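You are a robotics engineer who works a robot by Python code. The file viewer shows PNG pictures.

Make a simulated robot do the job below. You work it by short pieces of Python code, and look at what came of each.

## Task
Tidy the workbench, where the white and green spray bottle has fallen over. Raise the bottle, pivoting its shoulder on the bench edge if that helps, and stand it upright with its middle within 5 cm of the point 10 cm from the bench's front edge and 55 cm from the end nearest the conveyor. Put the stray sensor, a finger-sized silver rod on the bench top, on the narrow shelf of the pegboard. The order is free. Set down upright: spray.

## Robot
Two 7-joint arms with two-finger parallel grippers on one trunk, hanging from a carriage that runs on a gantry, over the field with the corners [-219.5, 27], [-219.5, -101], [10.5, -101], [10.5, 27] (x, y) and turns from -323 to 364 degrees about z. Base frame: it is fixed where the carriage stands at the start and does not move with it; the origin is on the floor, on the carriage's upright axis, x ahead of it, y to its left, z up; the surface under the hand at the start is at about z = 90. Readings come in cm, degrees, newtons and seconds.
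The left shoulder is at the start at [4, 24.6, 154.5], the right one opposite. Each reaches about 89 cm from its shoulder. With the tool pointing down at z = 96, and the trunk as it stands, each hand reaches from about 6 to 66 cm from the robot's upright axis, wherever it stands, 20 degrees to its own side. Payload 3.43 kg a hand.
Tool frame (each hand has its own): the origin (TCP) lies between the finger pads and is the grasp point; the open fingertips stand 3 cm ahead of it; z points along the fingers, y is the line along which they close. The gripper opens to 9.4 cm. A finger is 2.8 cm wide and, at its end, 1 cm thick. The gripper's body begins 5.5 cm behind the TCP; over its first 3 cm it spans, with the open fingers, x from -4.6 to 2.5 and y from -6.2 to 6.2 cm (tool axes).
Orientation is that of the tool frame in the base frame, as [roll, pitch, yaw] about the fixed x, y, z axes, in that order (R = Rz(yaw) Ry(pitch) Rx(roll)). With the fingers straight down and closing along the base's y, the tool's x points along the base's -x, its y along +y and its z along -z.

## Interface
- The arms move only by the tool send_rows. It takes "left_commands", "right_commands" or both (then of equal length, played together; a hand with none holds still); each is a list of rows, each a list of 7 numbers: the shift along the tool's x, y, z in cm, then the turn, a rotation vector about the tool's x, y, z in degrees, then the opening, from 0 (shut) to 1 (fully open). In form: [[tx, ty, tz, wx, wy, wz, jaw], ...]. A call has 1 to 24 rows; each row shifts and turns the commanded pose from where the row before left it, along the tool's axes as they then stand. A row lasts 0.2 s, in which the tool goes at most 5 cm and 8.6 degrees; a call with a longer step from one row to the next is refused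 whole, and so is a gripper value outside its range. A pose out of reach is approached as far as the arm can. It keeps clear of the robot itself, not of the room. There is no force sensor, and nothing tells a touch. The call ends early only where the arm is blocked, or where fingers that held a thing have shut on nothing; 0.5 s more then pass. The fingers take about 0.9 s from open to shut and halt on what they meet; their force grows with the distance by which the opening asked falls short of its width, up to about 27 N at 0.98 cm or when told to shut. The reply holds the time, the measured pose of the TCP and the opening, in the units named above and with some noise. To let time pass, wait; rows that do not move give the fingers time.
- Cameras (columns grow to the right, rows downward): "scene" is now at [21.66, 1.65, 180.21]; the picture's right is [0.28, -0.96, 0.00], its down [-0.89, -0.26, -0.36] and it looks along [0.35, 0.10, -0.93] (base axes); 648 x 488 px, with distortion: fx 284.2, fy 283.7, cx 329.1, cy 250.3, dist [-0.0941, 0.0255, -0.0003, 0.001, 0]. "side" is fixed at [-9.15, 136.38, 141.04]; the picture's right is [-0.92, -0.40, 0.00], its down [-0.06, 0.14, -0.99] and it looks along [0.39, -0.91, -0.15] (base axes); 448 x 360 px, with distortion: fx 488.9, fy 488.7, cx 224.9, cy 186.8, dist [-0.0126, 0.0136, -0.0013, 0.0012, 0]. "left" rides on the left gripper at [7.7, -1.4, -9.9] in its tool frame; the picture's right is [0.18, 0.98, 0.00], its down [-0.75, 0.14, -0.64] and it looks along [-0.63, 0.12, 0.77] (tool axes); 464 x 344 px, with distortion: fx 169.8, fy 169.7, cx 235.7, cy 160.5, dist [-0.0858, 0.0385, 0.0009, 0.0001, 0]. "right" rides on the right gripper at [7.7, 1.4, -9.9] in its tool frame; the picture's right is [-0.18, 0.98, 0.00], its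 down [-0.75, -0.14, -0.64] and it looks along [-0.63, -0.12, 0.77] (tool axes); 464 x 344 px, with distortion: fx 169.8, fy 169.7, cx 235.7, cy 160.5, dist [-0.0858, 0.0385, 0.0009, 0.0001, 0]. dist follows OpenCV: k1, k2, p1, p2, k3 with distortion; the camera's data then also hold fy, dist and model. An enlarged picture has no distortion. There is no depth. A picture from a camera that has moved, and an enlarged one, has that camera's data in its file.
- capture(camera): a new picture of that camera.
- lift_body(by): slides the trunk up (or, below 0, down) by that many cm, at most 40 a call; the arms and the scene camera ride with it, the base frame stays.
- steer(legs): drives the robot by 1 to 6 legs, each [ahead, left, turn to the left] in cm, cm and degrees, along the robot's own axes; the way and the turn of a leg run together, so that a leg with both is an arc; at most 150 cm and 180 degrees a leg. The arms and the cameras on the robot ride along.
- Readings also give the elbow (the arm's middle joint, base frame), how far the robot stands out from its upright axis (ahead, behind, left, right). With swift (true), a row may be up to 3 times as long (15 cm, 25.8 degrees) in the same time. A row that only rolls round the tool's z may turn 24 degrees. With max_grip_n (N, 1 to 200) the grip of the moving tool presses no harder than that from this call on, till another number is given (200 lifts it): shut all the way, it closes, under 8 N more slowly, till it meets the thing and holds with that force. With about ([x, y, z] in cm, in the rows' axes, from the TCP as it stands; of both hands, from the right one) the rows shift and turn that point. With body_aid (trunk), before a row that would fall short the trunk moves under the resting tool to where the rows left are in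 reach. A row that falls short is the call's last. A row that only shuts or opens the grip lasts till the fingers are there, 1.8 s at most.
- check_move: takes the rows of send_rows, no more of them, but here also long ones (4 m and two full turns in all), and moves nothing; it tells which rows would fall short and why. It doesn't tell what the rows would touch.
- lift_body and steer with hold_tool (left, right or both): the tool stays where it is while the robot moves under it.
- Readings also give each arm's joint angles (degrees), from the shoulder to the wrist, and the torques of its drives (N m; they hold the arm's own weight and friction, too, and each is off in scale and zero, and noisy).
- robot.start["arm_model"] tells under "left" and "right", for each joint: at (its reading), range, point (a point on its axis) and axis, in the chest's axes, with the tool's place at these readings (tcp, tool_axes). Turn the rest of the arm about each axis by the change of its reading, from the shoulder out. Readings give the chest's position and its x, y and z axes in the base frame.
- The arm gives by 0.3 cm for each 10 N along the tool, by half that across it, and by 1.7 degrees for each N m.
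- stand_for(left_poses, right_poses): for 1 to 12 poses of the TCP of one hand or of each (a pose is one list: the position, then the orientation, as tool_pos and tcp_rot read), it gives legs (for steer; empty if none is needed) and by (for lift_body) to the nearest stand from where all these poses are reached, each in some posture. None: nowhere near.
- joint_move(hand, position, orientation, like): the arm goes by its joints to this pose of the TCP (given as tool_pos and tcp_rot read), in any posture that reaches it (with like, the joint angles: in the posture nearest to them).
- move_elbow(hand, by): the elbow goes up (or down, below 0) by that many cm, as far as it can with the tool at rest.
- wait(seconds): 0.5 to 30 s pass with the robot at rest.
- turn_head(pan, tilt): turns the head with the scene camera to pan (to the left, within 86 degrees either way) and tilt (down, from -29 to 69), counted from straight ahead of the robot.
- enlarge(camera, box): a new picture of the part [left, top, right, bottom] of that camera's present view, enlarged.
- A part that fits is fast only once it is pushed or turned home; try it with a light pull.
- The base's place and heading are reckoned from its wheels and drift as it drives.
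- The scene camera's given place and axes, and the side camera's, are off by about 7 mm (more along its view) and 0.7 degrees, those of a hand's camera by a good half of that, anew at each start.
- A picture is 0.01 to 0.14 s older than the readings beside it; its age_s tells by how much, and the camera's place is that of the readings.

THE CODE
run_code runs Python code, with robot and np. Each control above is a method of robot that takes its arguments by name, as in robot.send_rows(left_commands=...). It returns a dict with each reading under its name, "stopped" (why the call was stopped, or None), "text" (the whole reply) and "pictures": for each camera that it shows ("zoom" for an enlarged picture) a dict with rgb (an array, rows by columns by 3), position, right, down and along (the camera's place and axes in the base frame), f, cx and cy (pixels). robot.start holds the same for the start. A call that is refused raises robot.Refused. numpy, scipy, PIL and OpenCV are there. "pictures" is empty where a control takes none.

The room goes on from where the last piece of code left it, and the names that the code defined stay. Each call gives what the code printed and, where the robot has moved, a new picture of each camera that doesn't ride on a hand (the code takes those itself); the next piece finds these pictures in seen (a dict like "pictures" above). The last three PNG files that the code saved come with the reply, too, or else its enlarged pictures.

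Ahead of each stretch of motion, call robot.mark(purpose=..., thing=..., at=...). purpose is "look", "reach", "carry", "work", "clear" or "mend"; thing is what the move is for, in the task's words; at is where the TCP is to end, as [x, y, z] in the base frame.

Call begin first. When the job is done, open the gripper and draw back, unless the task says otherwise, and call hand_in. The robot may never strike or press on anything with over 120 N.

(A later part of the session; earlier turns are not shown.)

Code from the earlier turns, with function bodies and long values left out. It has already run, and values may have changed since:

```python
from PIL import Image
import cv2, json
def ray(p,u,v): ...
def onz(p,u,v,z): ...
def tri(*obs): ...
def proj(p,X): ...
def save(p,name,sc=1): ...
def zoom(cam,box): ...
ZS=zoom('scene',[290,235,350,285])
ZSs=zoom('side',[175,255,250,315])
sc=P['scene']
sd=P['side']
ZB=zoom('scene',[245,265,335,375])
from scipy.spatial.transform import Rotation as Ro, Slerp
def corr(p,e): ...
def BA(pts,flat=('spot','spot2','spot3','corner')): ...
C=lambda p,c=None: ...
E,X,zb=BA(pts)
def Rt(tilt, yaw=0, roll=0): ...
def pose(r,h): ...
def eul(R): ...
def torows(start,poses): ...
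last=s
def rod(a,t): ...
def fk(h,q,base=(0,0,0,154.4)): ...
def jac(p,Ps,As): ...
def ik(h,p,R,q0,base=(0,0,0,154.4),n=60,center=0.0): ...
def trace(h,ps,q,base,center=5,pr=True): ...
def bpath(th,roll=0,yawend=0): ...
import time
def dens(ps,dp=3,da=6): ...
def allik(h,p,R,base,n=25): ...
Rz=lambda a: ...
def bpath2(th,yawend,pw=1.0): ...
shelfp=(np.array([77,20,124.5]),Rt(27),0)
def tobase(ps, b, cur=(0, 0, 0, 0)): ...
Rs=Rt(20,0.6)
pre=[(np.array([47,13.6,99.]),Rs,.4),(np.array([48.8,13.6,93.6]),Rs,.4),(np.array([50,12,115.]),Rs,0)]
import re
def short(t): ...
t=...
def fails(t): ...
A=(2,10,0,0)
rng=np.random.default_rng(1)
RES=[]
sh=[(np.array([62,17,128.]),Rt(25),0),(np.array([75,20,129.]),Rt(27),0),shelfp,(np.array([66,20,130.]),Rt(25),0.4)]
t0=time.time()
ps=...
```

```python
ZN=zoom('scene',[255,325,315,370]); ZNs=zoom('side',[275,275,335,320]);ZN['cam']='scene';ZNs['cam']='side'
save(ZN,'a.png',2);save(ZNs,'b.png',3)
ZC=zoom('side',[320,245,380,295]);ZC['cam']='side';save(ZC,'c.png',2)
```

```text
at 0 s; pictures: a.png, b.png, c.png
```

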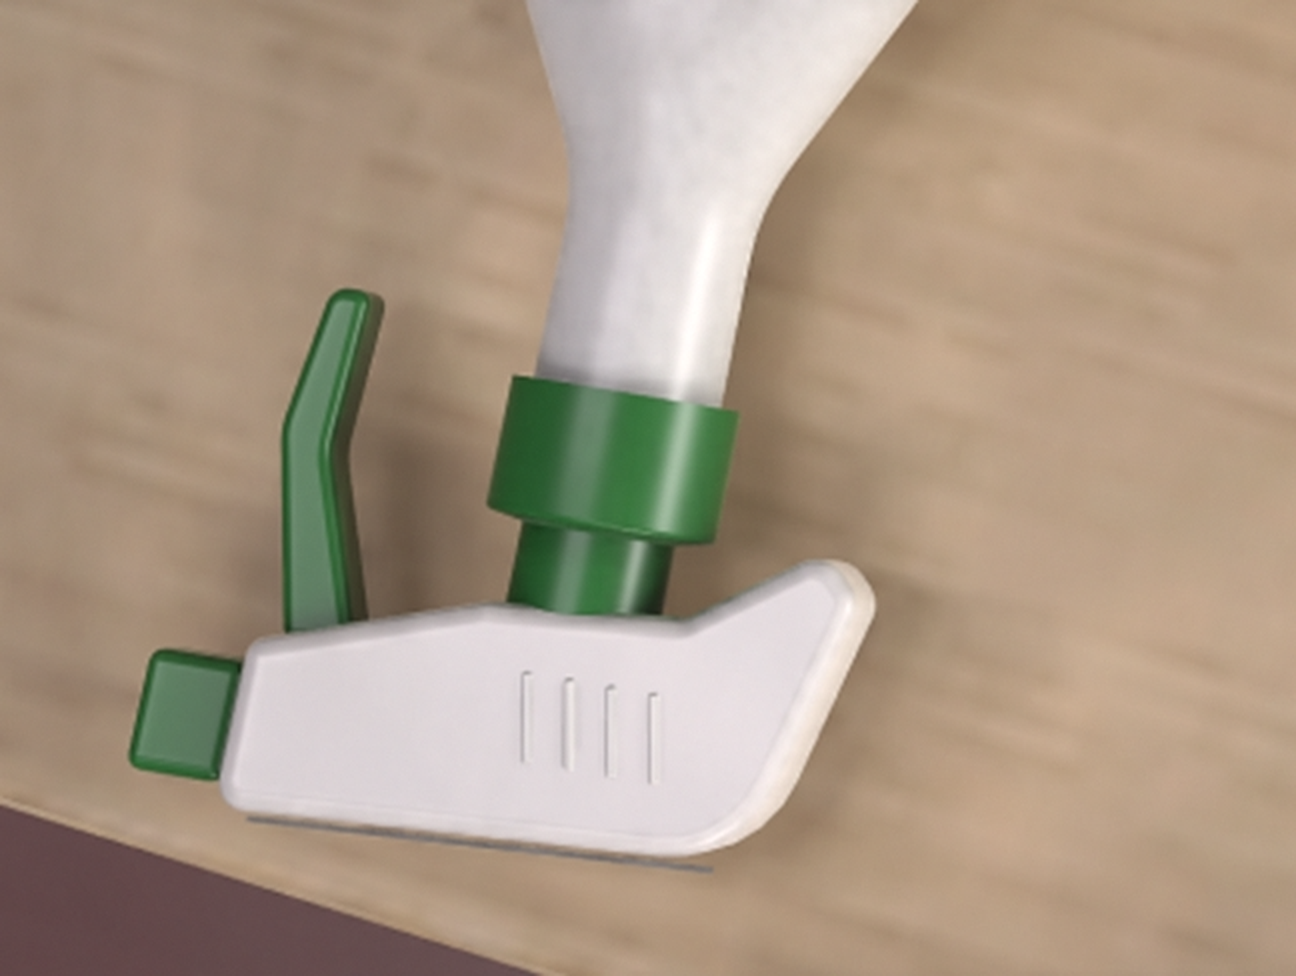

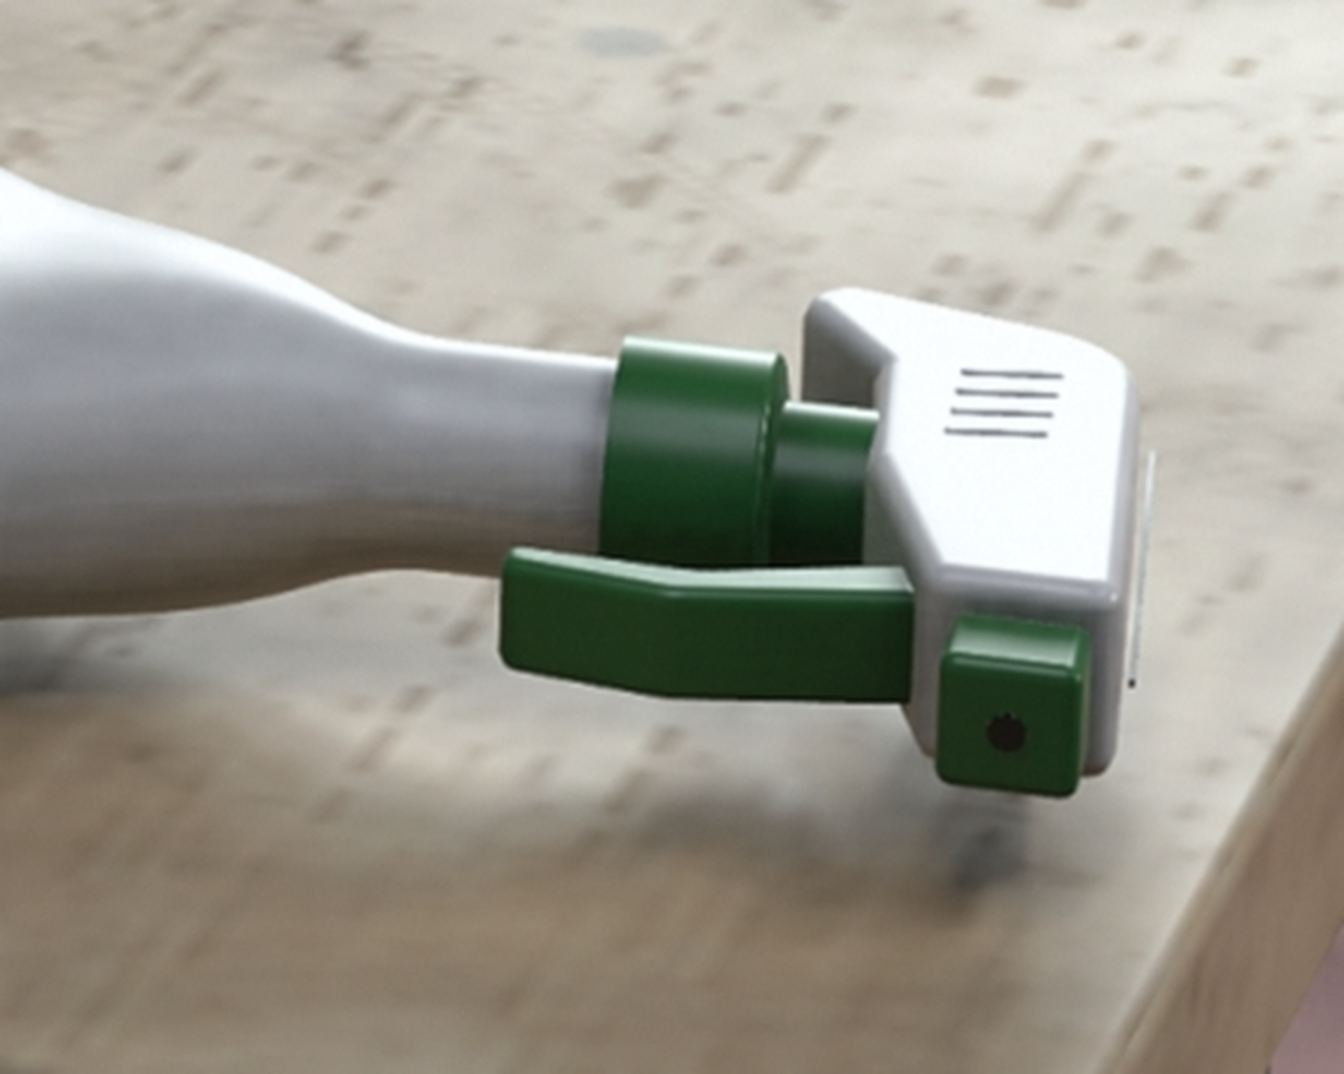

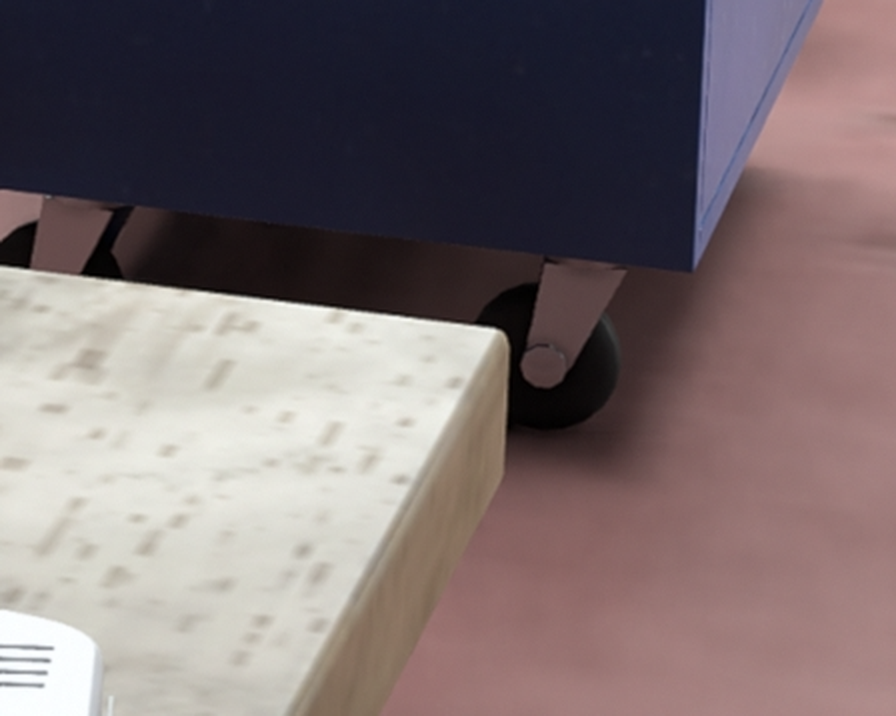

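```python
print('neck mid',tri((C(ZN),648/2,300/2),(C(ZNs),497/3,462/3)))
print('rib1a',tri((C(ZN),526/2,673/2),(C(ZNs),946/3,431/3)),'rib4b',tri((C(ZN),655/2,783/2),(C(ZNs),1062/3,376/3)))
for n,uv in dict(colL=(513,375),colR=(739,410),colL2=(488,505),colR2=(716,540),nL=(568,200),nR=(757,232),nL2=(537,372),nR2=(723,402),trigIn=(383,305),trigTip=(357,289),tail=(838,560)).items():
    print(n,onz(C(ZN),uv[0]/2,uv[1]/2,92.85))
for n,uv in dict(baseL=(570,90),baseR=(852,135),baseM=(712,86),shL=(516,355),shR=(808,395)).items():
    print(n,onz(C(ZB),uv[0]/2,uv[1]/2,93))
for uv in [(0,546),(250,640),(520,724),(770,804),(866,399),(852,500),(820,680),(540,318)]:
    print(uv,onz(C(sc),uv[0]/2,uv[1]/2,zb))
print(onz(C(ZC),503/2,327/2,zb))
robot.mark(purpose='reach',thing='stray sensor',at=[48.8,13.6,93.6])
r=robot.lift_body(by=7,hold_tool='right');print(r['stopped'])
r=robot.steer(legs=[[7.5,1,31]],hold_tool='right');print(r['text']);last=r
```

```text
neck mid (array([22.33, 15.52, 92.71]), [0.05, 0.05])
rib1a (array([17.12, 15.32, 93.83]), [0.0, 0.0]) rib4b (array([16.26, 13.13, 93.87]), [0.02, 0.02])
colL [20.78 17.   92.85]
colR [21.22 13.75 92.85]
colL2 [19.03 16.75 92.85]
colR2 [19.48 13.49 92.85]
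nL [23.26 17.05 92.85]
nR [23.6  14.29 92.85]
nL2 [20.91 16.69 92.85]
nR2 [21.26 14.   92.85]
trigIn [21.16 19.11 92.85]
trigTip [21.26 19.55 92.85]
tail [19.71 11.75 92.85]
baseL [40.52 23.28 93.  ]
baseR [41.79 12.71 93.  ]
baseM [42.13 18.26 93.  ]
shL [30.75 21.84 93.  ]
shR [32.29 11.4  93.  ]
(0, 546) [ 12.73 122.74  89.98]
(250, 640) [12.24 68.28 89.98]
(520, 724) [13.74 20.94 89.98]
(770, 804) [ 13.37 -17.79  89.98]
(866, 399) [ 84.43 -20.61  89.98]
(852, 500) [ 63.65 -21.17  89.98]
(820, 680) [ 32.66 -21.36  89.98]
(540, 318) [84.84 43.97 89.98]
[ 13.3  -21.16  89.98]
None
time: 6.5
left_tool_pos: [24.0, 53.5, 153.14]
left_tcp_rot: [180.0, 0.0, -149.2]
left_grip_width: 9.41
left_joint angles: [-18.8, 132.7, 30.0, 117.7, -72.7, 36.9, 141.9]
left_joint torques: [11.33, 9.15, 7.09, -4.82, -0.01, 0.0, -0.05]
left_elbow: [-5.49, 52.02, 183.4]
right_tool_pos: [46.11, 2.96, 99.97]
right_tcp_rot: [-179.9, -0.1, 179.7]
right_grip_width: 9.39
right_joint angles: [-13.3, 2.6, -8.0, 94.6, -4.7, -81.3, 44.1]
right_joint torques: [4.48, -0.15, 0.74, 7.5, 0.07, -0.12, 0.15]
right_elbow: [19.2, -19.38, 127.59]
trunk travel left (down, up): [-76.7, 1.4]
robot x, y, heading: [6.59, 2.63, 31.0]
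stands out: [46.1, 9.4, 56.9, 31.2]
chest position: [6.91, 2.92, 161.26]
chest axes: [[0.8592, 0.5117, 0.0001], [-0.5117, 0.8592, 0.0], [-0.0001, 0.0, 1.0]]
head pan, tilt: [16.2, 68.8]
at 6 s; pictures: scene, side
```

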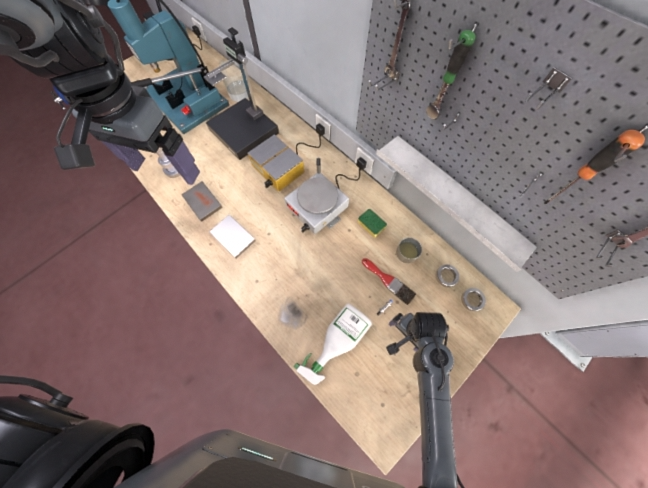

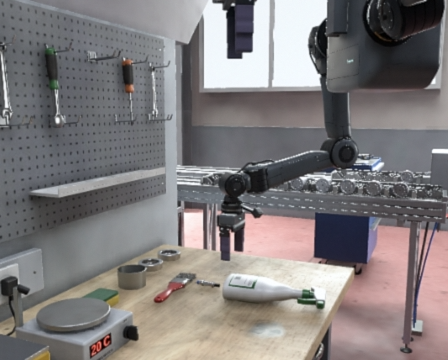

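```python
def zc(cam,box):
    p=zoom(cam,box);p['cam']=cam;return p
def cap(cam):
    p=robot.capture(camera=cam)['pictures'][cam];p['cam']=cam;return p
def overlay(p,Xs,name,k=2,cor=True):
    im=cv2.resize(p['rgb'],None,fx=k,fy=k,interpolation=cv2.INTER_CUBIC);q=C(p) if cor else p
    for Xi in Xs:
        u,v=proj(q,Xi)*k
        if abs(u)<5000 and abs(v)<5000: cv2.drawMarker(im,(int(round(u)),int(round(v))),(255,0,255),cv2.MARKER_CROSS,12,1)
    Image.fromarray(im).save(name)
def around(p,Xc,w):
    u,v=proj(C(p),Xc);h=w*p['rgb'].shape[0]/p['rgb'].shape[1];H,W=p['rgb'].shape[:2]
    return [int(max(0,u-w/2)),int(max(0,v-h/2)),int(min(W,u+w/2)),int(min(H,v+h/2))]
sc2=cap('scene')
a=zc('scene',around(sc2,[45,15,91],90));overlay(a,X.values(),'a.png')
p,R=pose(last,'right')
b=zc('side',around(sd,p+[-2,0,6],120));overlay(b,[p+R@np.array(t) for t in [(1.4,5.7,3),(-1.4,5.7,3),(7.7,1.4,-9.9),(-4.6,3,-5.5),(-4.6,3,-8.5),(0,0,-19)]],'b.png',3)
print('front corner',onz(C(sc2),387,475,90),onz(C(sc2),521,308,90))
```

```text
front corner [ 13.55 -21.56  90.  ] [ 84.39 -20.6   90.  ]
at 6 s; pictures: a.png, b.png
```

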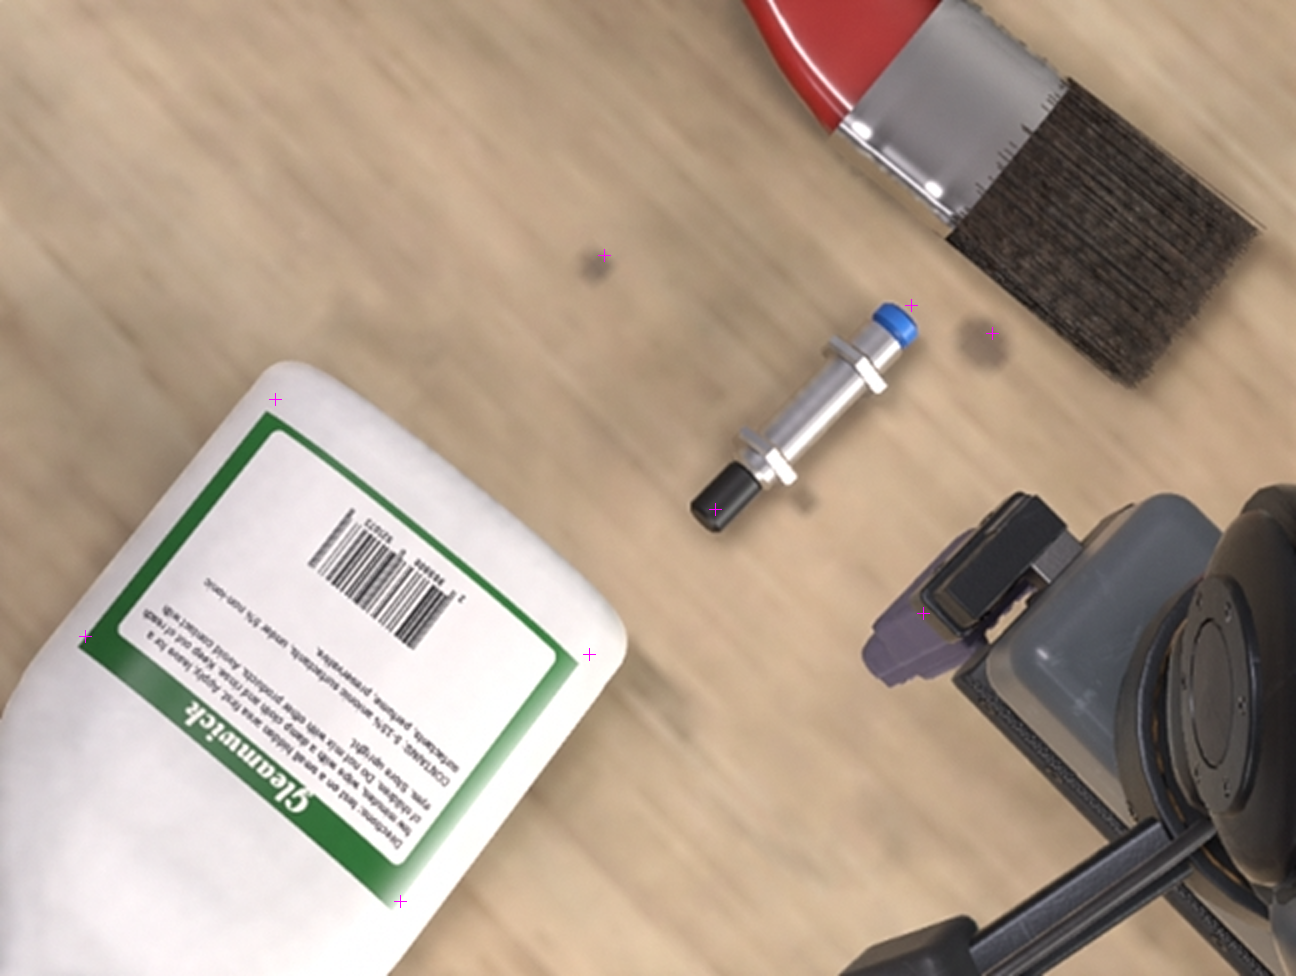

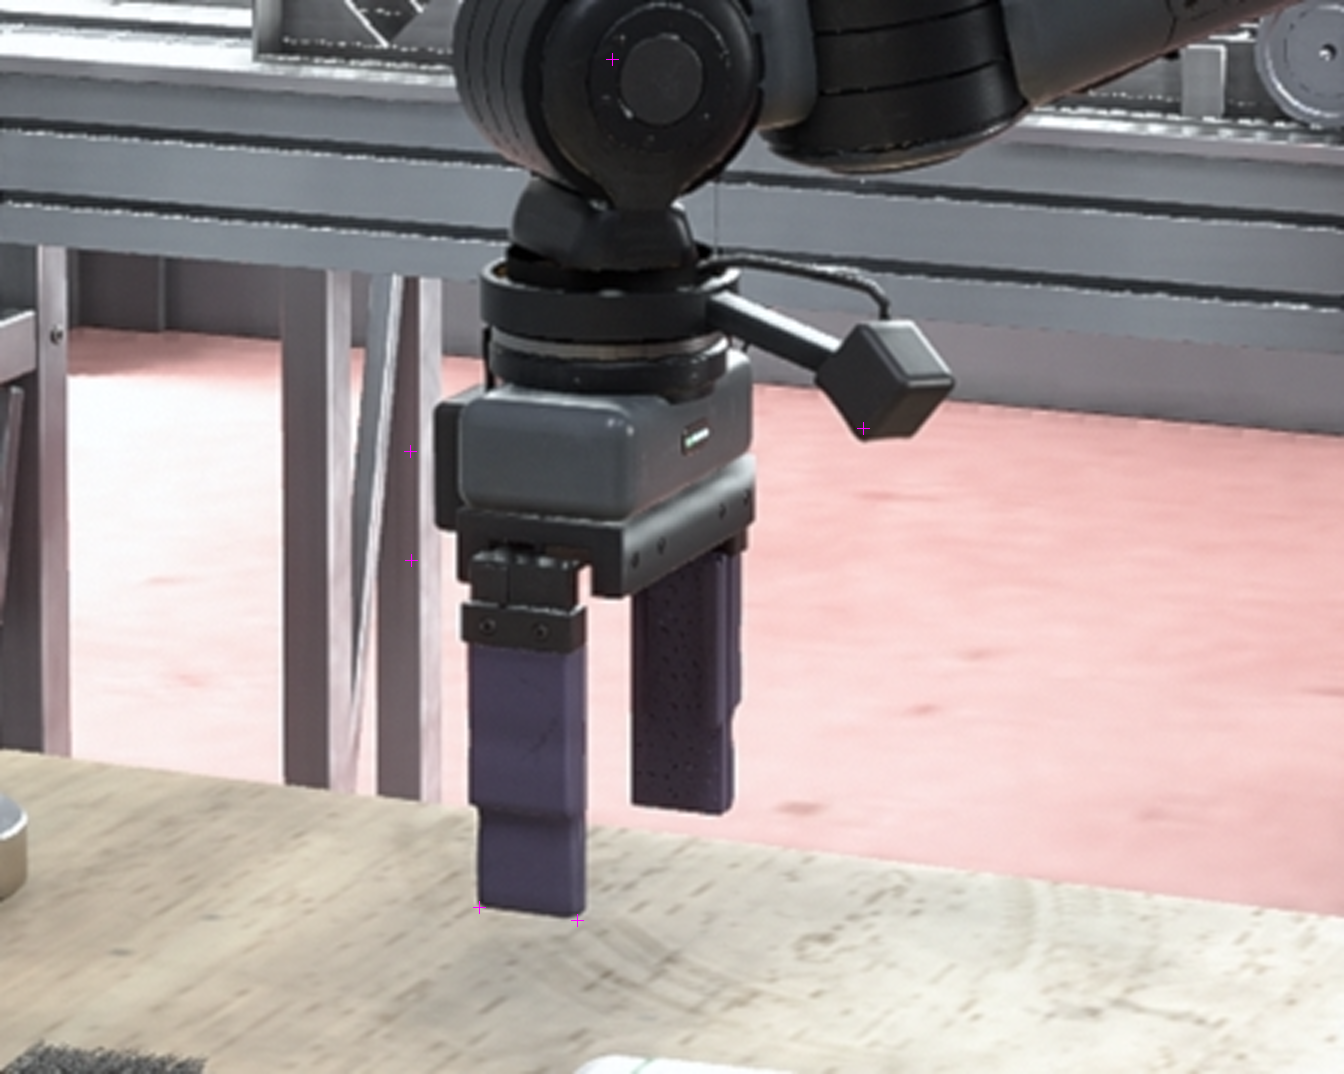

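```python
from scipy.interpolate import CubicSpline, PchipInterpolator
def timed(fn,vp=4.0,va=7.0,nmin=3,ramp=2.0):
    ss=np.linspace(0,1,201);Q=[fn(a) for a in ss]
    d=np.array([max(np.linalg.norm(b[0]-a[0])/vp,np.degrees(Ro.from_matrix(a[1].T@b[1]).magnitude())/va,1e-6) for a,b in zip(Q[:-1],Q[1:])])
    L=np.r_[0,np.cumsum(d)];n=nmin
    while True:
        k=np.arange(n)+.5;w=np.minimum(1,np.minimum(k,n-k)/ramp)
        if w.sum()>=L[-1]:break
        n+=1
    return [fn(float(np.interp(c,L,ss))) for c in np.cumsum(w)/w.sum()*L[-1]]
def spline(wps):
    Pp=np.array([w[0] for w in wps]);t=np.r_[0,np.cumsum(np.linalg.norm(np.diff(Pp,axis=0),axis=1)+1e-3)];t/=t[-1]
    f=PchipInterpolator(t,Pp);sl=Slerp(t,Ro.from_matrix([w[1] for w in wps]));J=[w[2] for w in wps]
    return lambda a:(f(a),sl(min(1,max(0,a))).as_matrix(),float(np.interp(a,t,J)))
jaw=1.0
def plan(wps,**k): return timed(spline([(*pose(last,'right'),jaw)]+[(np.array(w[0],float),w[1],w[2]) for w in wps]),**k)
def run(ps,**kw):
    global last,jaw
    rows=torows(pose(last,'right'),ps);assert len(rows)<=24,len(rows)
    t=robot.check_move(right_commands=rows)['text']
    if 'every row' not in t: print('NOT RUN',t);return None
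    last=robot.send_rows(right_commands=rows,**kw);jaw=ps[-1][2]
    print(len(rows),'rows; stopped',last['stopped'],'pos',last['right_tool_pos'],'want',ps[-1][0],'rot',last['right_tcp_rot'],'want',eul(ps[-1][1]),'w',last['right_grip_width'],'q',last['right_joint angles'],'tq',last['right_joint torques'])
    return last
def grip(j,**kw):
    global last,jaw
    last=robot.send_rows(right_commands=[[0,0,0,0,0,0,j]],**kw);jaw=j
    print('grip',last['stopped'],last['right_grip_width'],last['right_tool_pos'],last['right_tcp_rot'],last['right_joint torques'])
Rs=Rt(28,0.6)
robot.mark(purpose='reach',thing='stray sensor',at=[48.7,13.6,93.6])
run(plan([([47.4,13.6,97.3],Rs,.4)]))
h1=cap('right');overlay(h1,[X['s_blue'],X['s_black'],X['spot'],X['spot2']],'a.png')
h1z=zc('right',around(h1,[49.4,13.6,91],150));overlay(h1z,[X['s_blue'],X['s_black'],X['spot'],X['spot2']],'b.png')
p,R=pose(last,'right')
b=zc('side',around(sd,p+[-4,0,-1],100));overlay(b,[p+R@np.array(t) for t in [(1.4,2.9,3),(-1.4,2.9,3),(7.7,1.4,-9.9)]],'c.png',2)
```

```text
7 rows; stopped None pos [47.44, 13.47, 97.33] want [47.4 13.6 97.3] rot [179.8, 27.8, -179.4] want [ 180.    28.  -179.4] w 3.77 q [8.0, 14.5, -60.2, 76.9, 33.3, -64.6, 59.6] tq [7.17, -2.29, 3.81, 6.55, 0.6, 0.21, 0.14]
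at 8 s; pictures: scene, side, a.png, b.png, c.png
```

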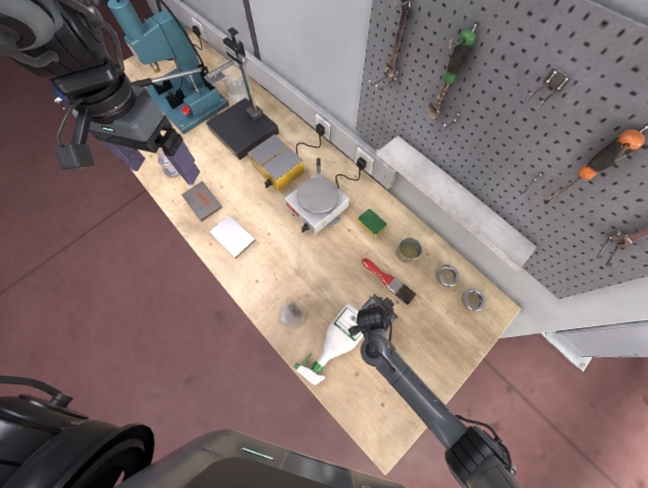

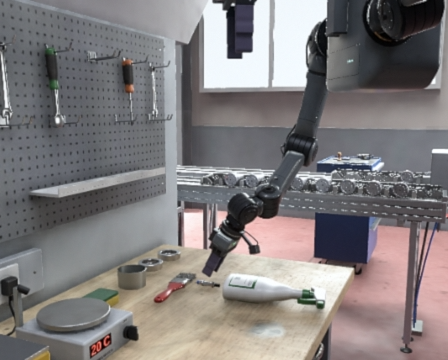

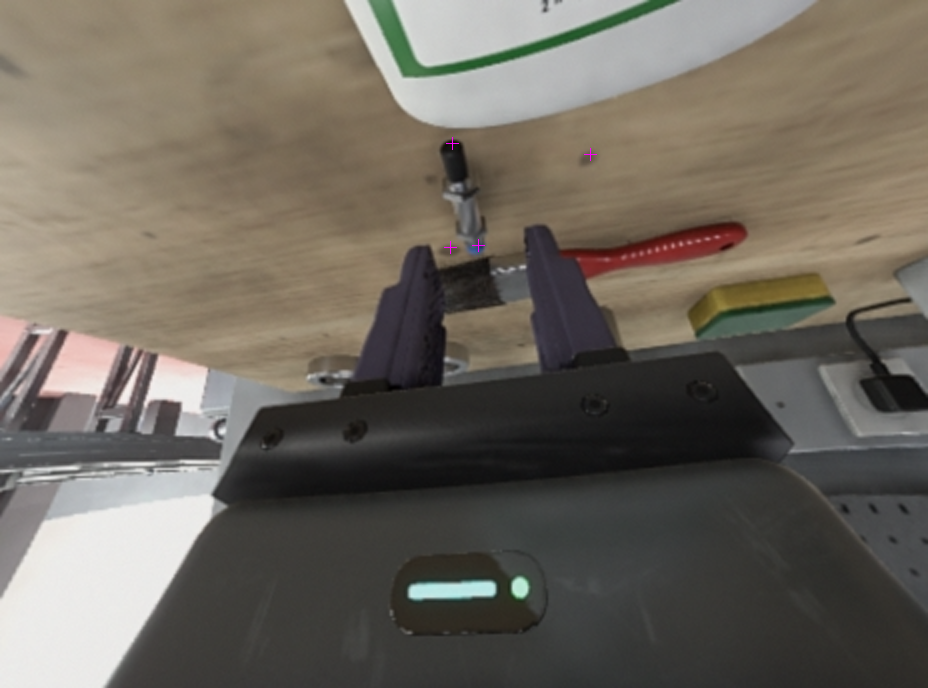

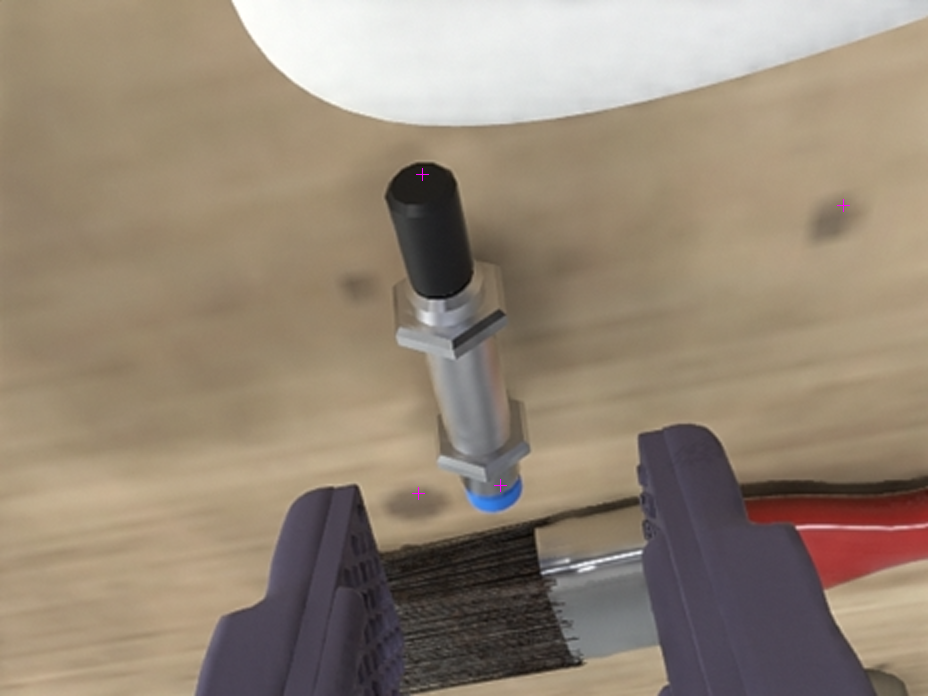

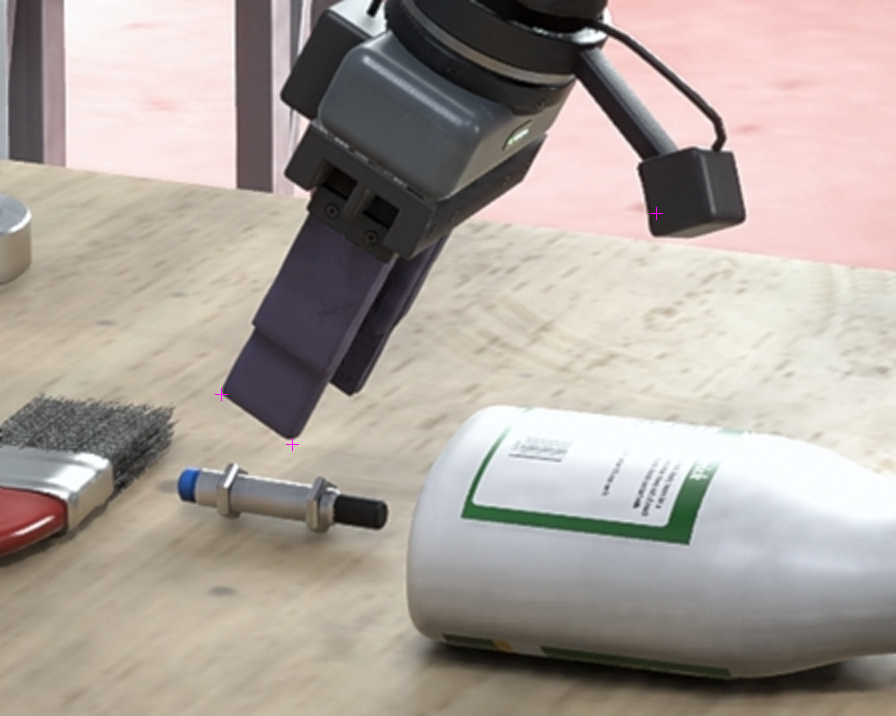

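```python
print(tri((C(ZS),312,197),(C(ZSs),164,165)),tri((C(ZS),286,282),(C(ZSs),225,175)))
run(plan([([48.8,13.55,93.55],Rs,.4)],vp=2))
grip(0,max_grip_n=15)
h1z=zc('right',[160,60,320,180]);save(h1z,'a.png',2)
p,R=pose(last,'right');Gs=(p,R)
b=zc('side',around(sd,p+[-4,0,1],100));save(b,'b.png',2)
```

```text
(array([51.2 , 13.63, 91.07]), [0.0, 0.0]) (array([47.98, 13.58, 91.03]), [0.05, 0.05])
5 rows; stopped None pos [48.76, 13.82, 93.59] want [48.8  13.55 93.55] rot [-179.6, 28.2, -179.5] want [ 180.    28.  -179.4] w 3.77 q [9.0, 9.9, -57.1, 65.5, 29.1, -57.6, 61.9] tq [7.66, -2.95, 3.42, 6.22, 0.69, 0.34, 0.22]
grip None 1.14 [48.75, 13.83, 93.6] [-179.6, 28.2, -179.5] [8.1, -2.43, 2.8, 6.16, 0.83, 0.23, 0.12]
at 11 s; pictures: scene, side, a.png, b.png
```

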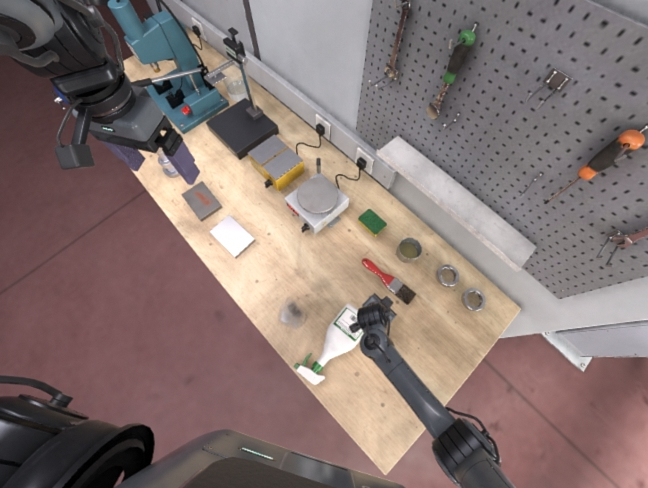

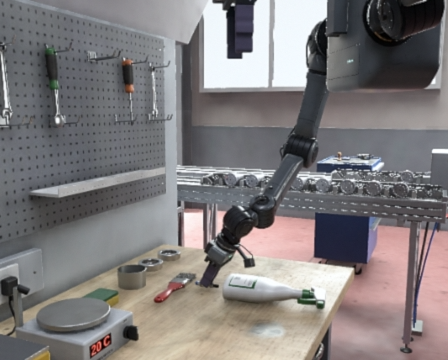

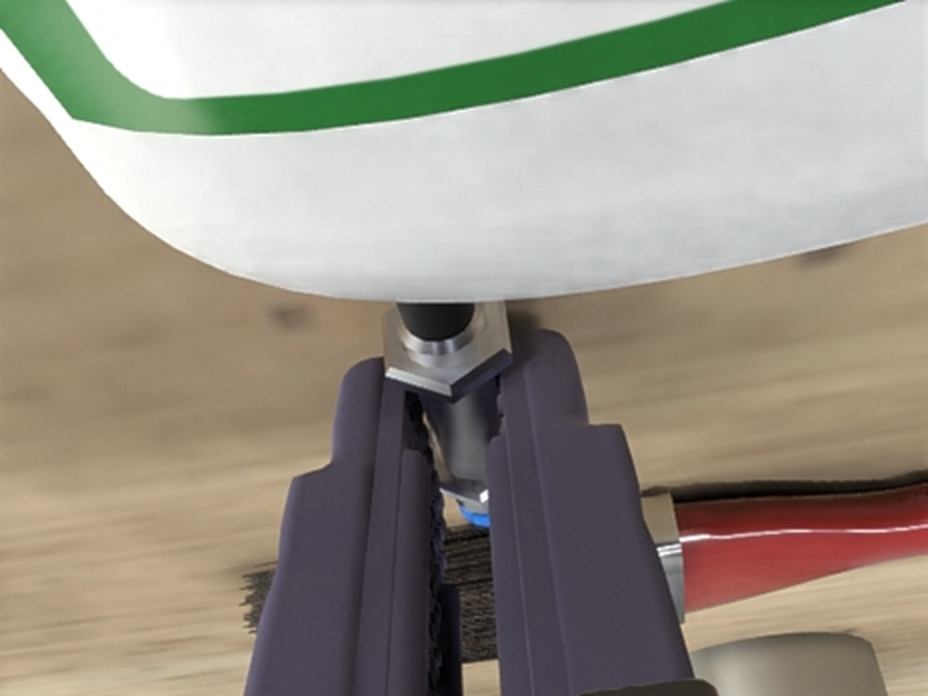

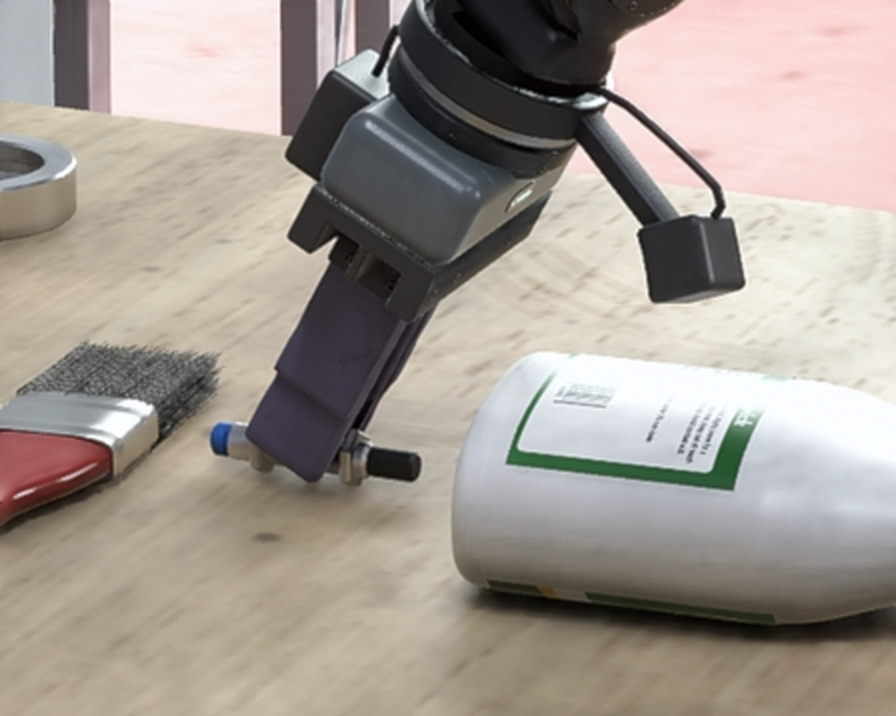

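```python
dh=tri((C(sc2),533,103),(C(sd),352/3,152/3));print('double hook',dh)
assert dh[0][2]>150
cmd=(np.array([48.76,13.68,93.53]),Ro.from_euler('xyz',[-179.8,28.2,-179.45],degrees=True).as_matrix())
def plan(wps,**k): return timed(spline([(*cmd,jaw)]+[(np.array(w[0],float),w[1],w[2]) for w in wps]),**k)
def run(ps,**kw):
    global last,jaw,cmd
    rows=torows(cmd,ps);assert len(rows)<=24,len(rows)
    t=robot.check_move(right_commands=rows)['text']
    if 'every row' not in t: raise RuntimeError('NOT RUN '+t)
    last=robot.send_rows(right_commands=rows,**kw);jaw=ps[-1][2];cmd=(np.array(ps[-1][0]),ps[-1][1])
    print(len(rows),'rows; stopped',last['stopped'],'pos',last['right_tool_pos'],'want',ps[-1][0],'rot',last['right_tcp_rot'],'want',eul(ps[-1][1]),'w',last['right_grip_width'],'q',last['right_joint angles'],'tq',last['right_joint torques'],'chest',last['chest position'])
    if last['stopped']: raise RuntimeError(last['text'])
robot.mark(purpose='carry',thing='stray sensor',at=[77.5,20.5,124.5])
run(plan([([49.5,13.9,100],Rs,0),([57,16.5,119],Rs,0),([66.5,19,128],Rs,0),([76.6,20.5,127.8],Rt(28,0),0)],vp=4.6))
p,R=pose(last,'right')
sens=lambda p,R:[p+R@Gs[1].T@(np.array(e)-Gs[0]) for e in ([52.88,13.83,91],[45.81,13.8,91])]
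shl=[X['sh_lipL']*f+X['sh_lipR']*(1-f) for f in np.linspace(0,1,11)]+[X['sh_backL']*f+X['sh_backR']*(1-f) for f in np.linspace(0,1,11)]
h1=cap('right');overlay(h1,shl+sens(p,R),'a.png')
b=zc('side',around(sd,p+[0,0,0],150));overlay(b,shl+sens(p,R),'b.png',3)
c=zc('scene',around(sc2,[78,20,123],110));overlay(c,shl+sens(p,R),'c.png',2)
```

```text
double hook (array([ 73.37,  20.08, 156.67]), [0.48, 0.48])
14 rows; stopped None pos [76.68, 20.55, 127.74] want [ 76.6  20.5 127.8] rot [-179.7, 28.1, -179.8] want [180.  28. 180.] w 1.12 q [40.1, 5.7, -26.8, 70.5, 21.4, -87.7, 30.5] tq [20.54, -0.31, 4.21, 7.55, 0.32, 0.54, 0.14] chest [6.91, 2.92, 161.28]
at 15 s; pictures: scene, side, a.png, b.png, c.png
```

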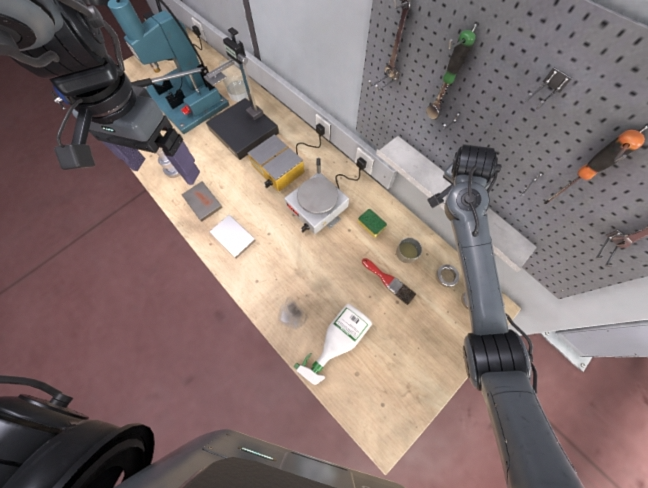

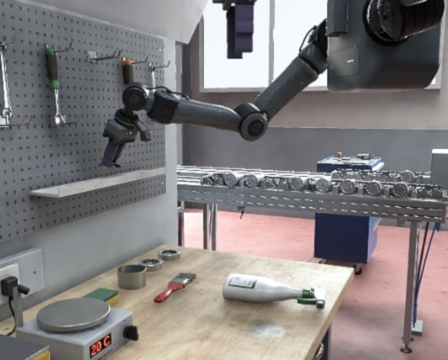

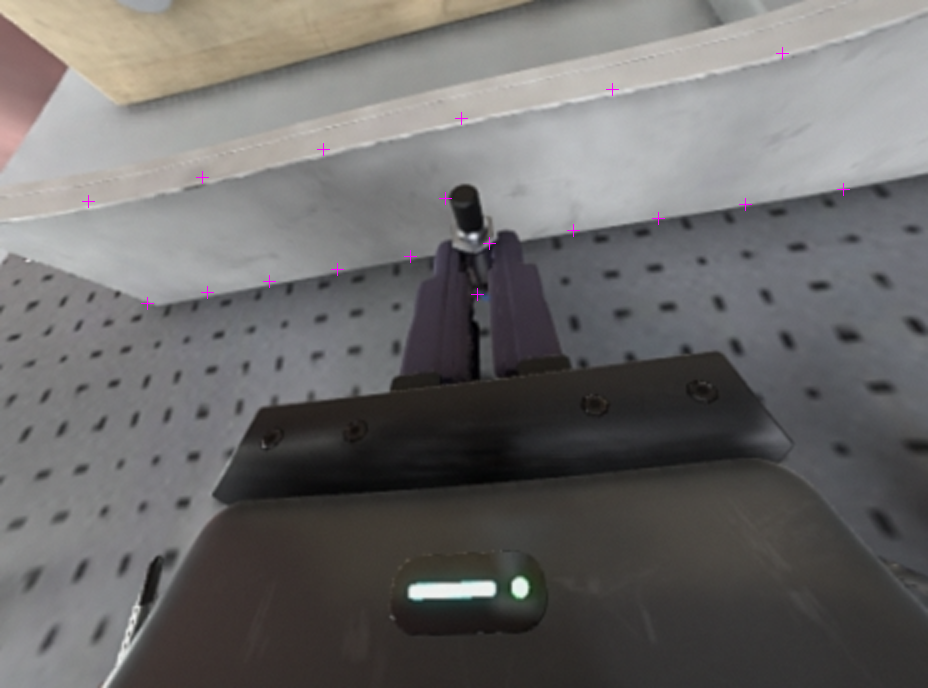

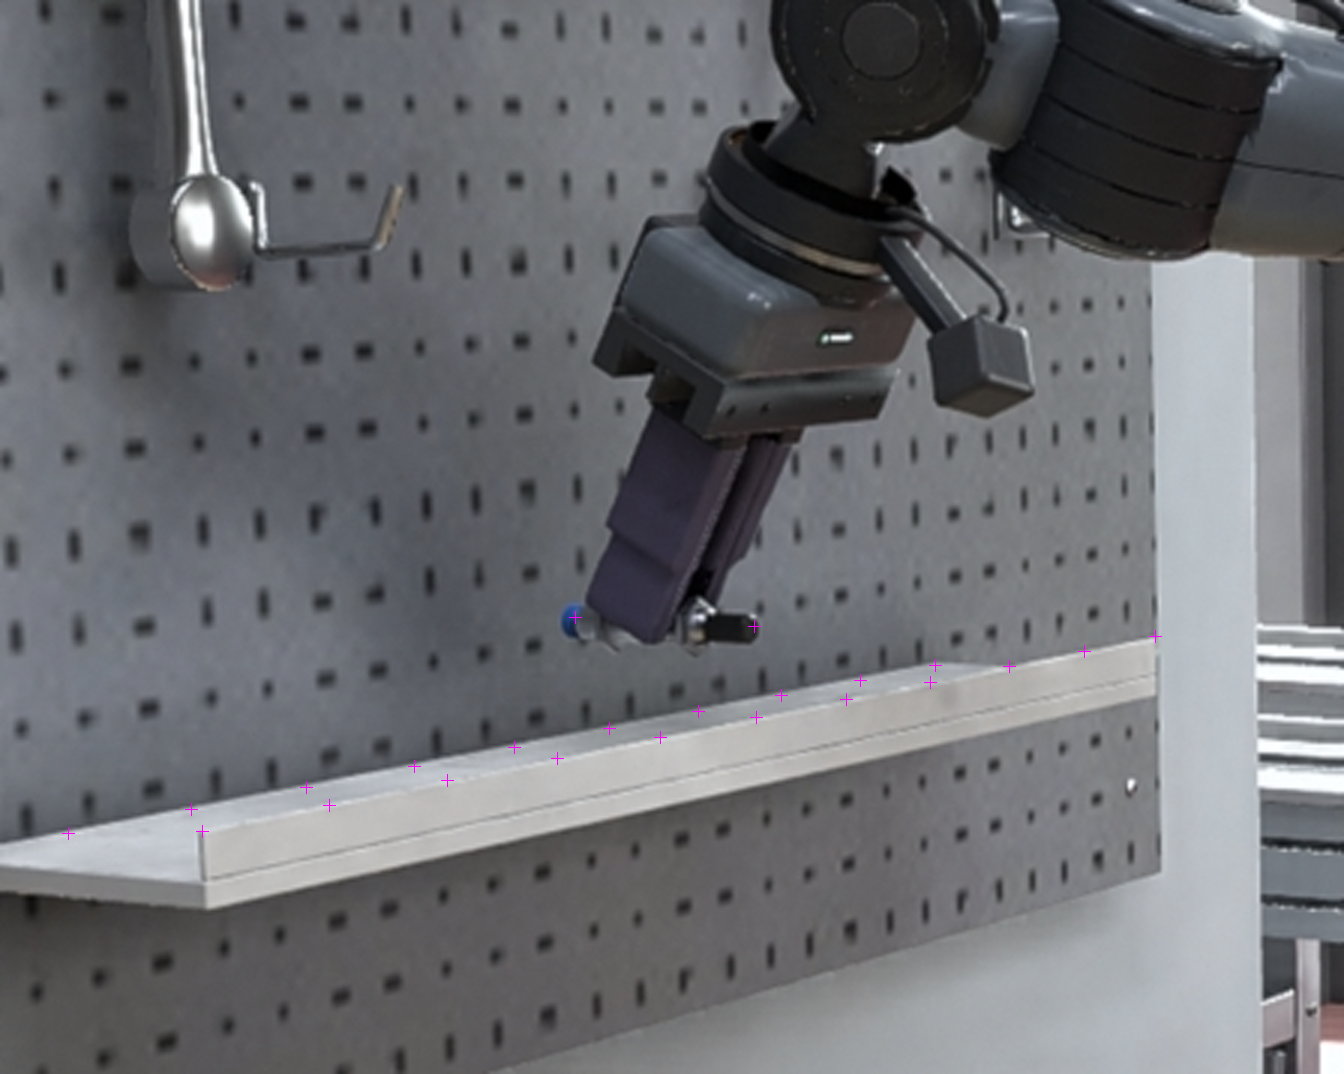

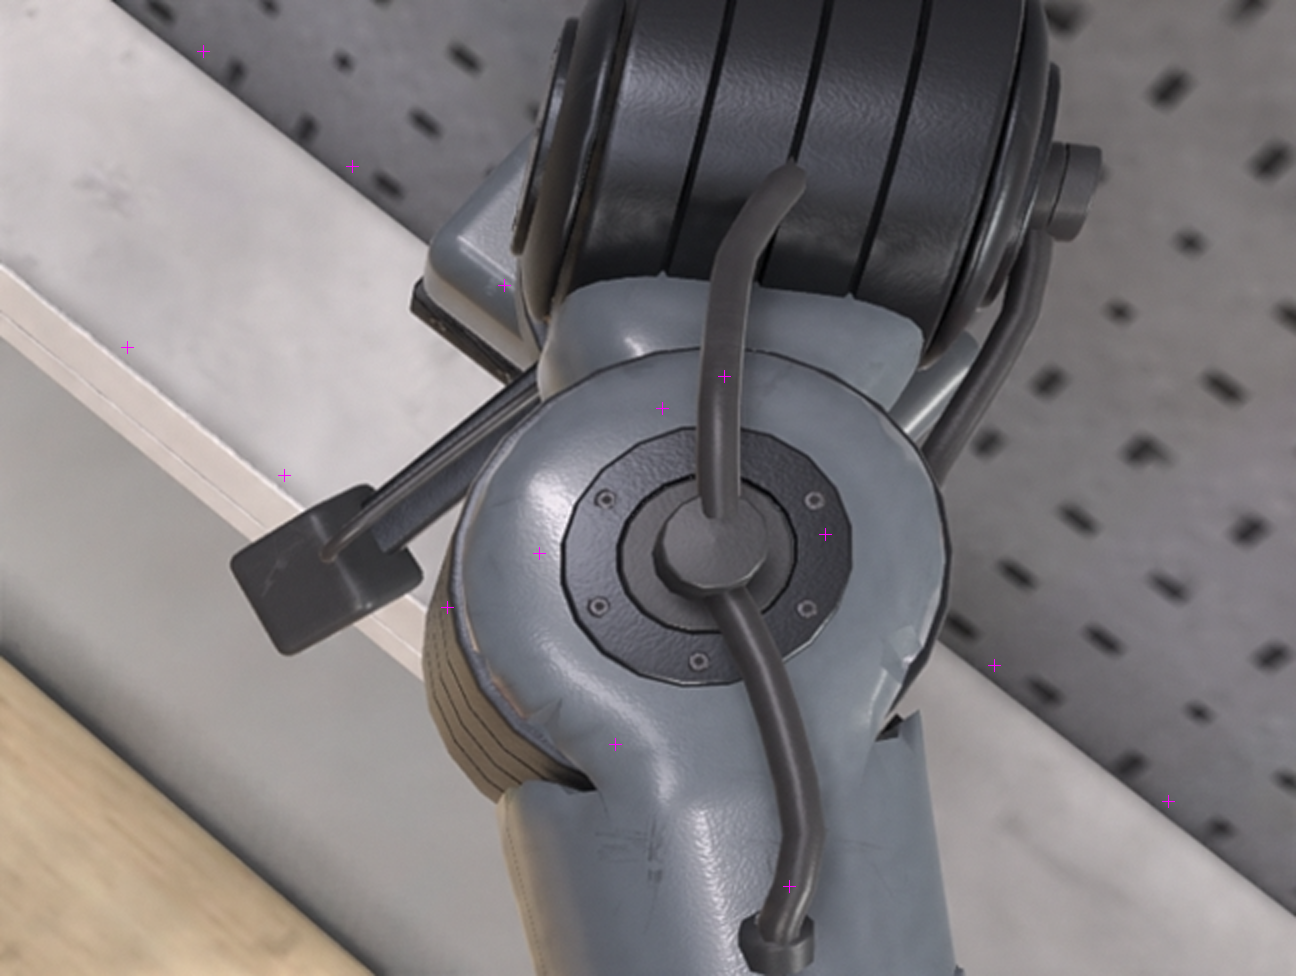

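```python
run(plan([([77.2,20.5,126.4],Rt(28,0),0),([77.3,20.5,124.7],Rt(28,0),0)],vp=1.6))
p,R=pose(last,'right')
h1=zc('right',[130,50,350,200]);save(h1,'a.png',2)
b=zc('side',around(sd,p+[0,0,-2],75));save(b,'b.png',2)
```

```text
5 rows; stopped None pos [77.37, 20.46, 124.89] want [ 77.3  20.5 124.7] rot [-179.8, 28.1, -179.8] want [180.  28. 180.] w 1.12 q [39.4, 4.5, -25.3, 65.9, 20.6, -82.7, 30.5] tq [20.39, -0.38, 3.76, 7.94, 0.32, 0.53, 0.09] chest [6.91, 2.91, 161.28]
at 16 s; pictures: scene, side, a.png, b.png
```

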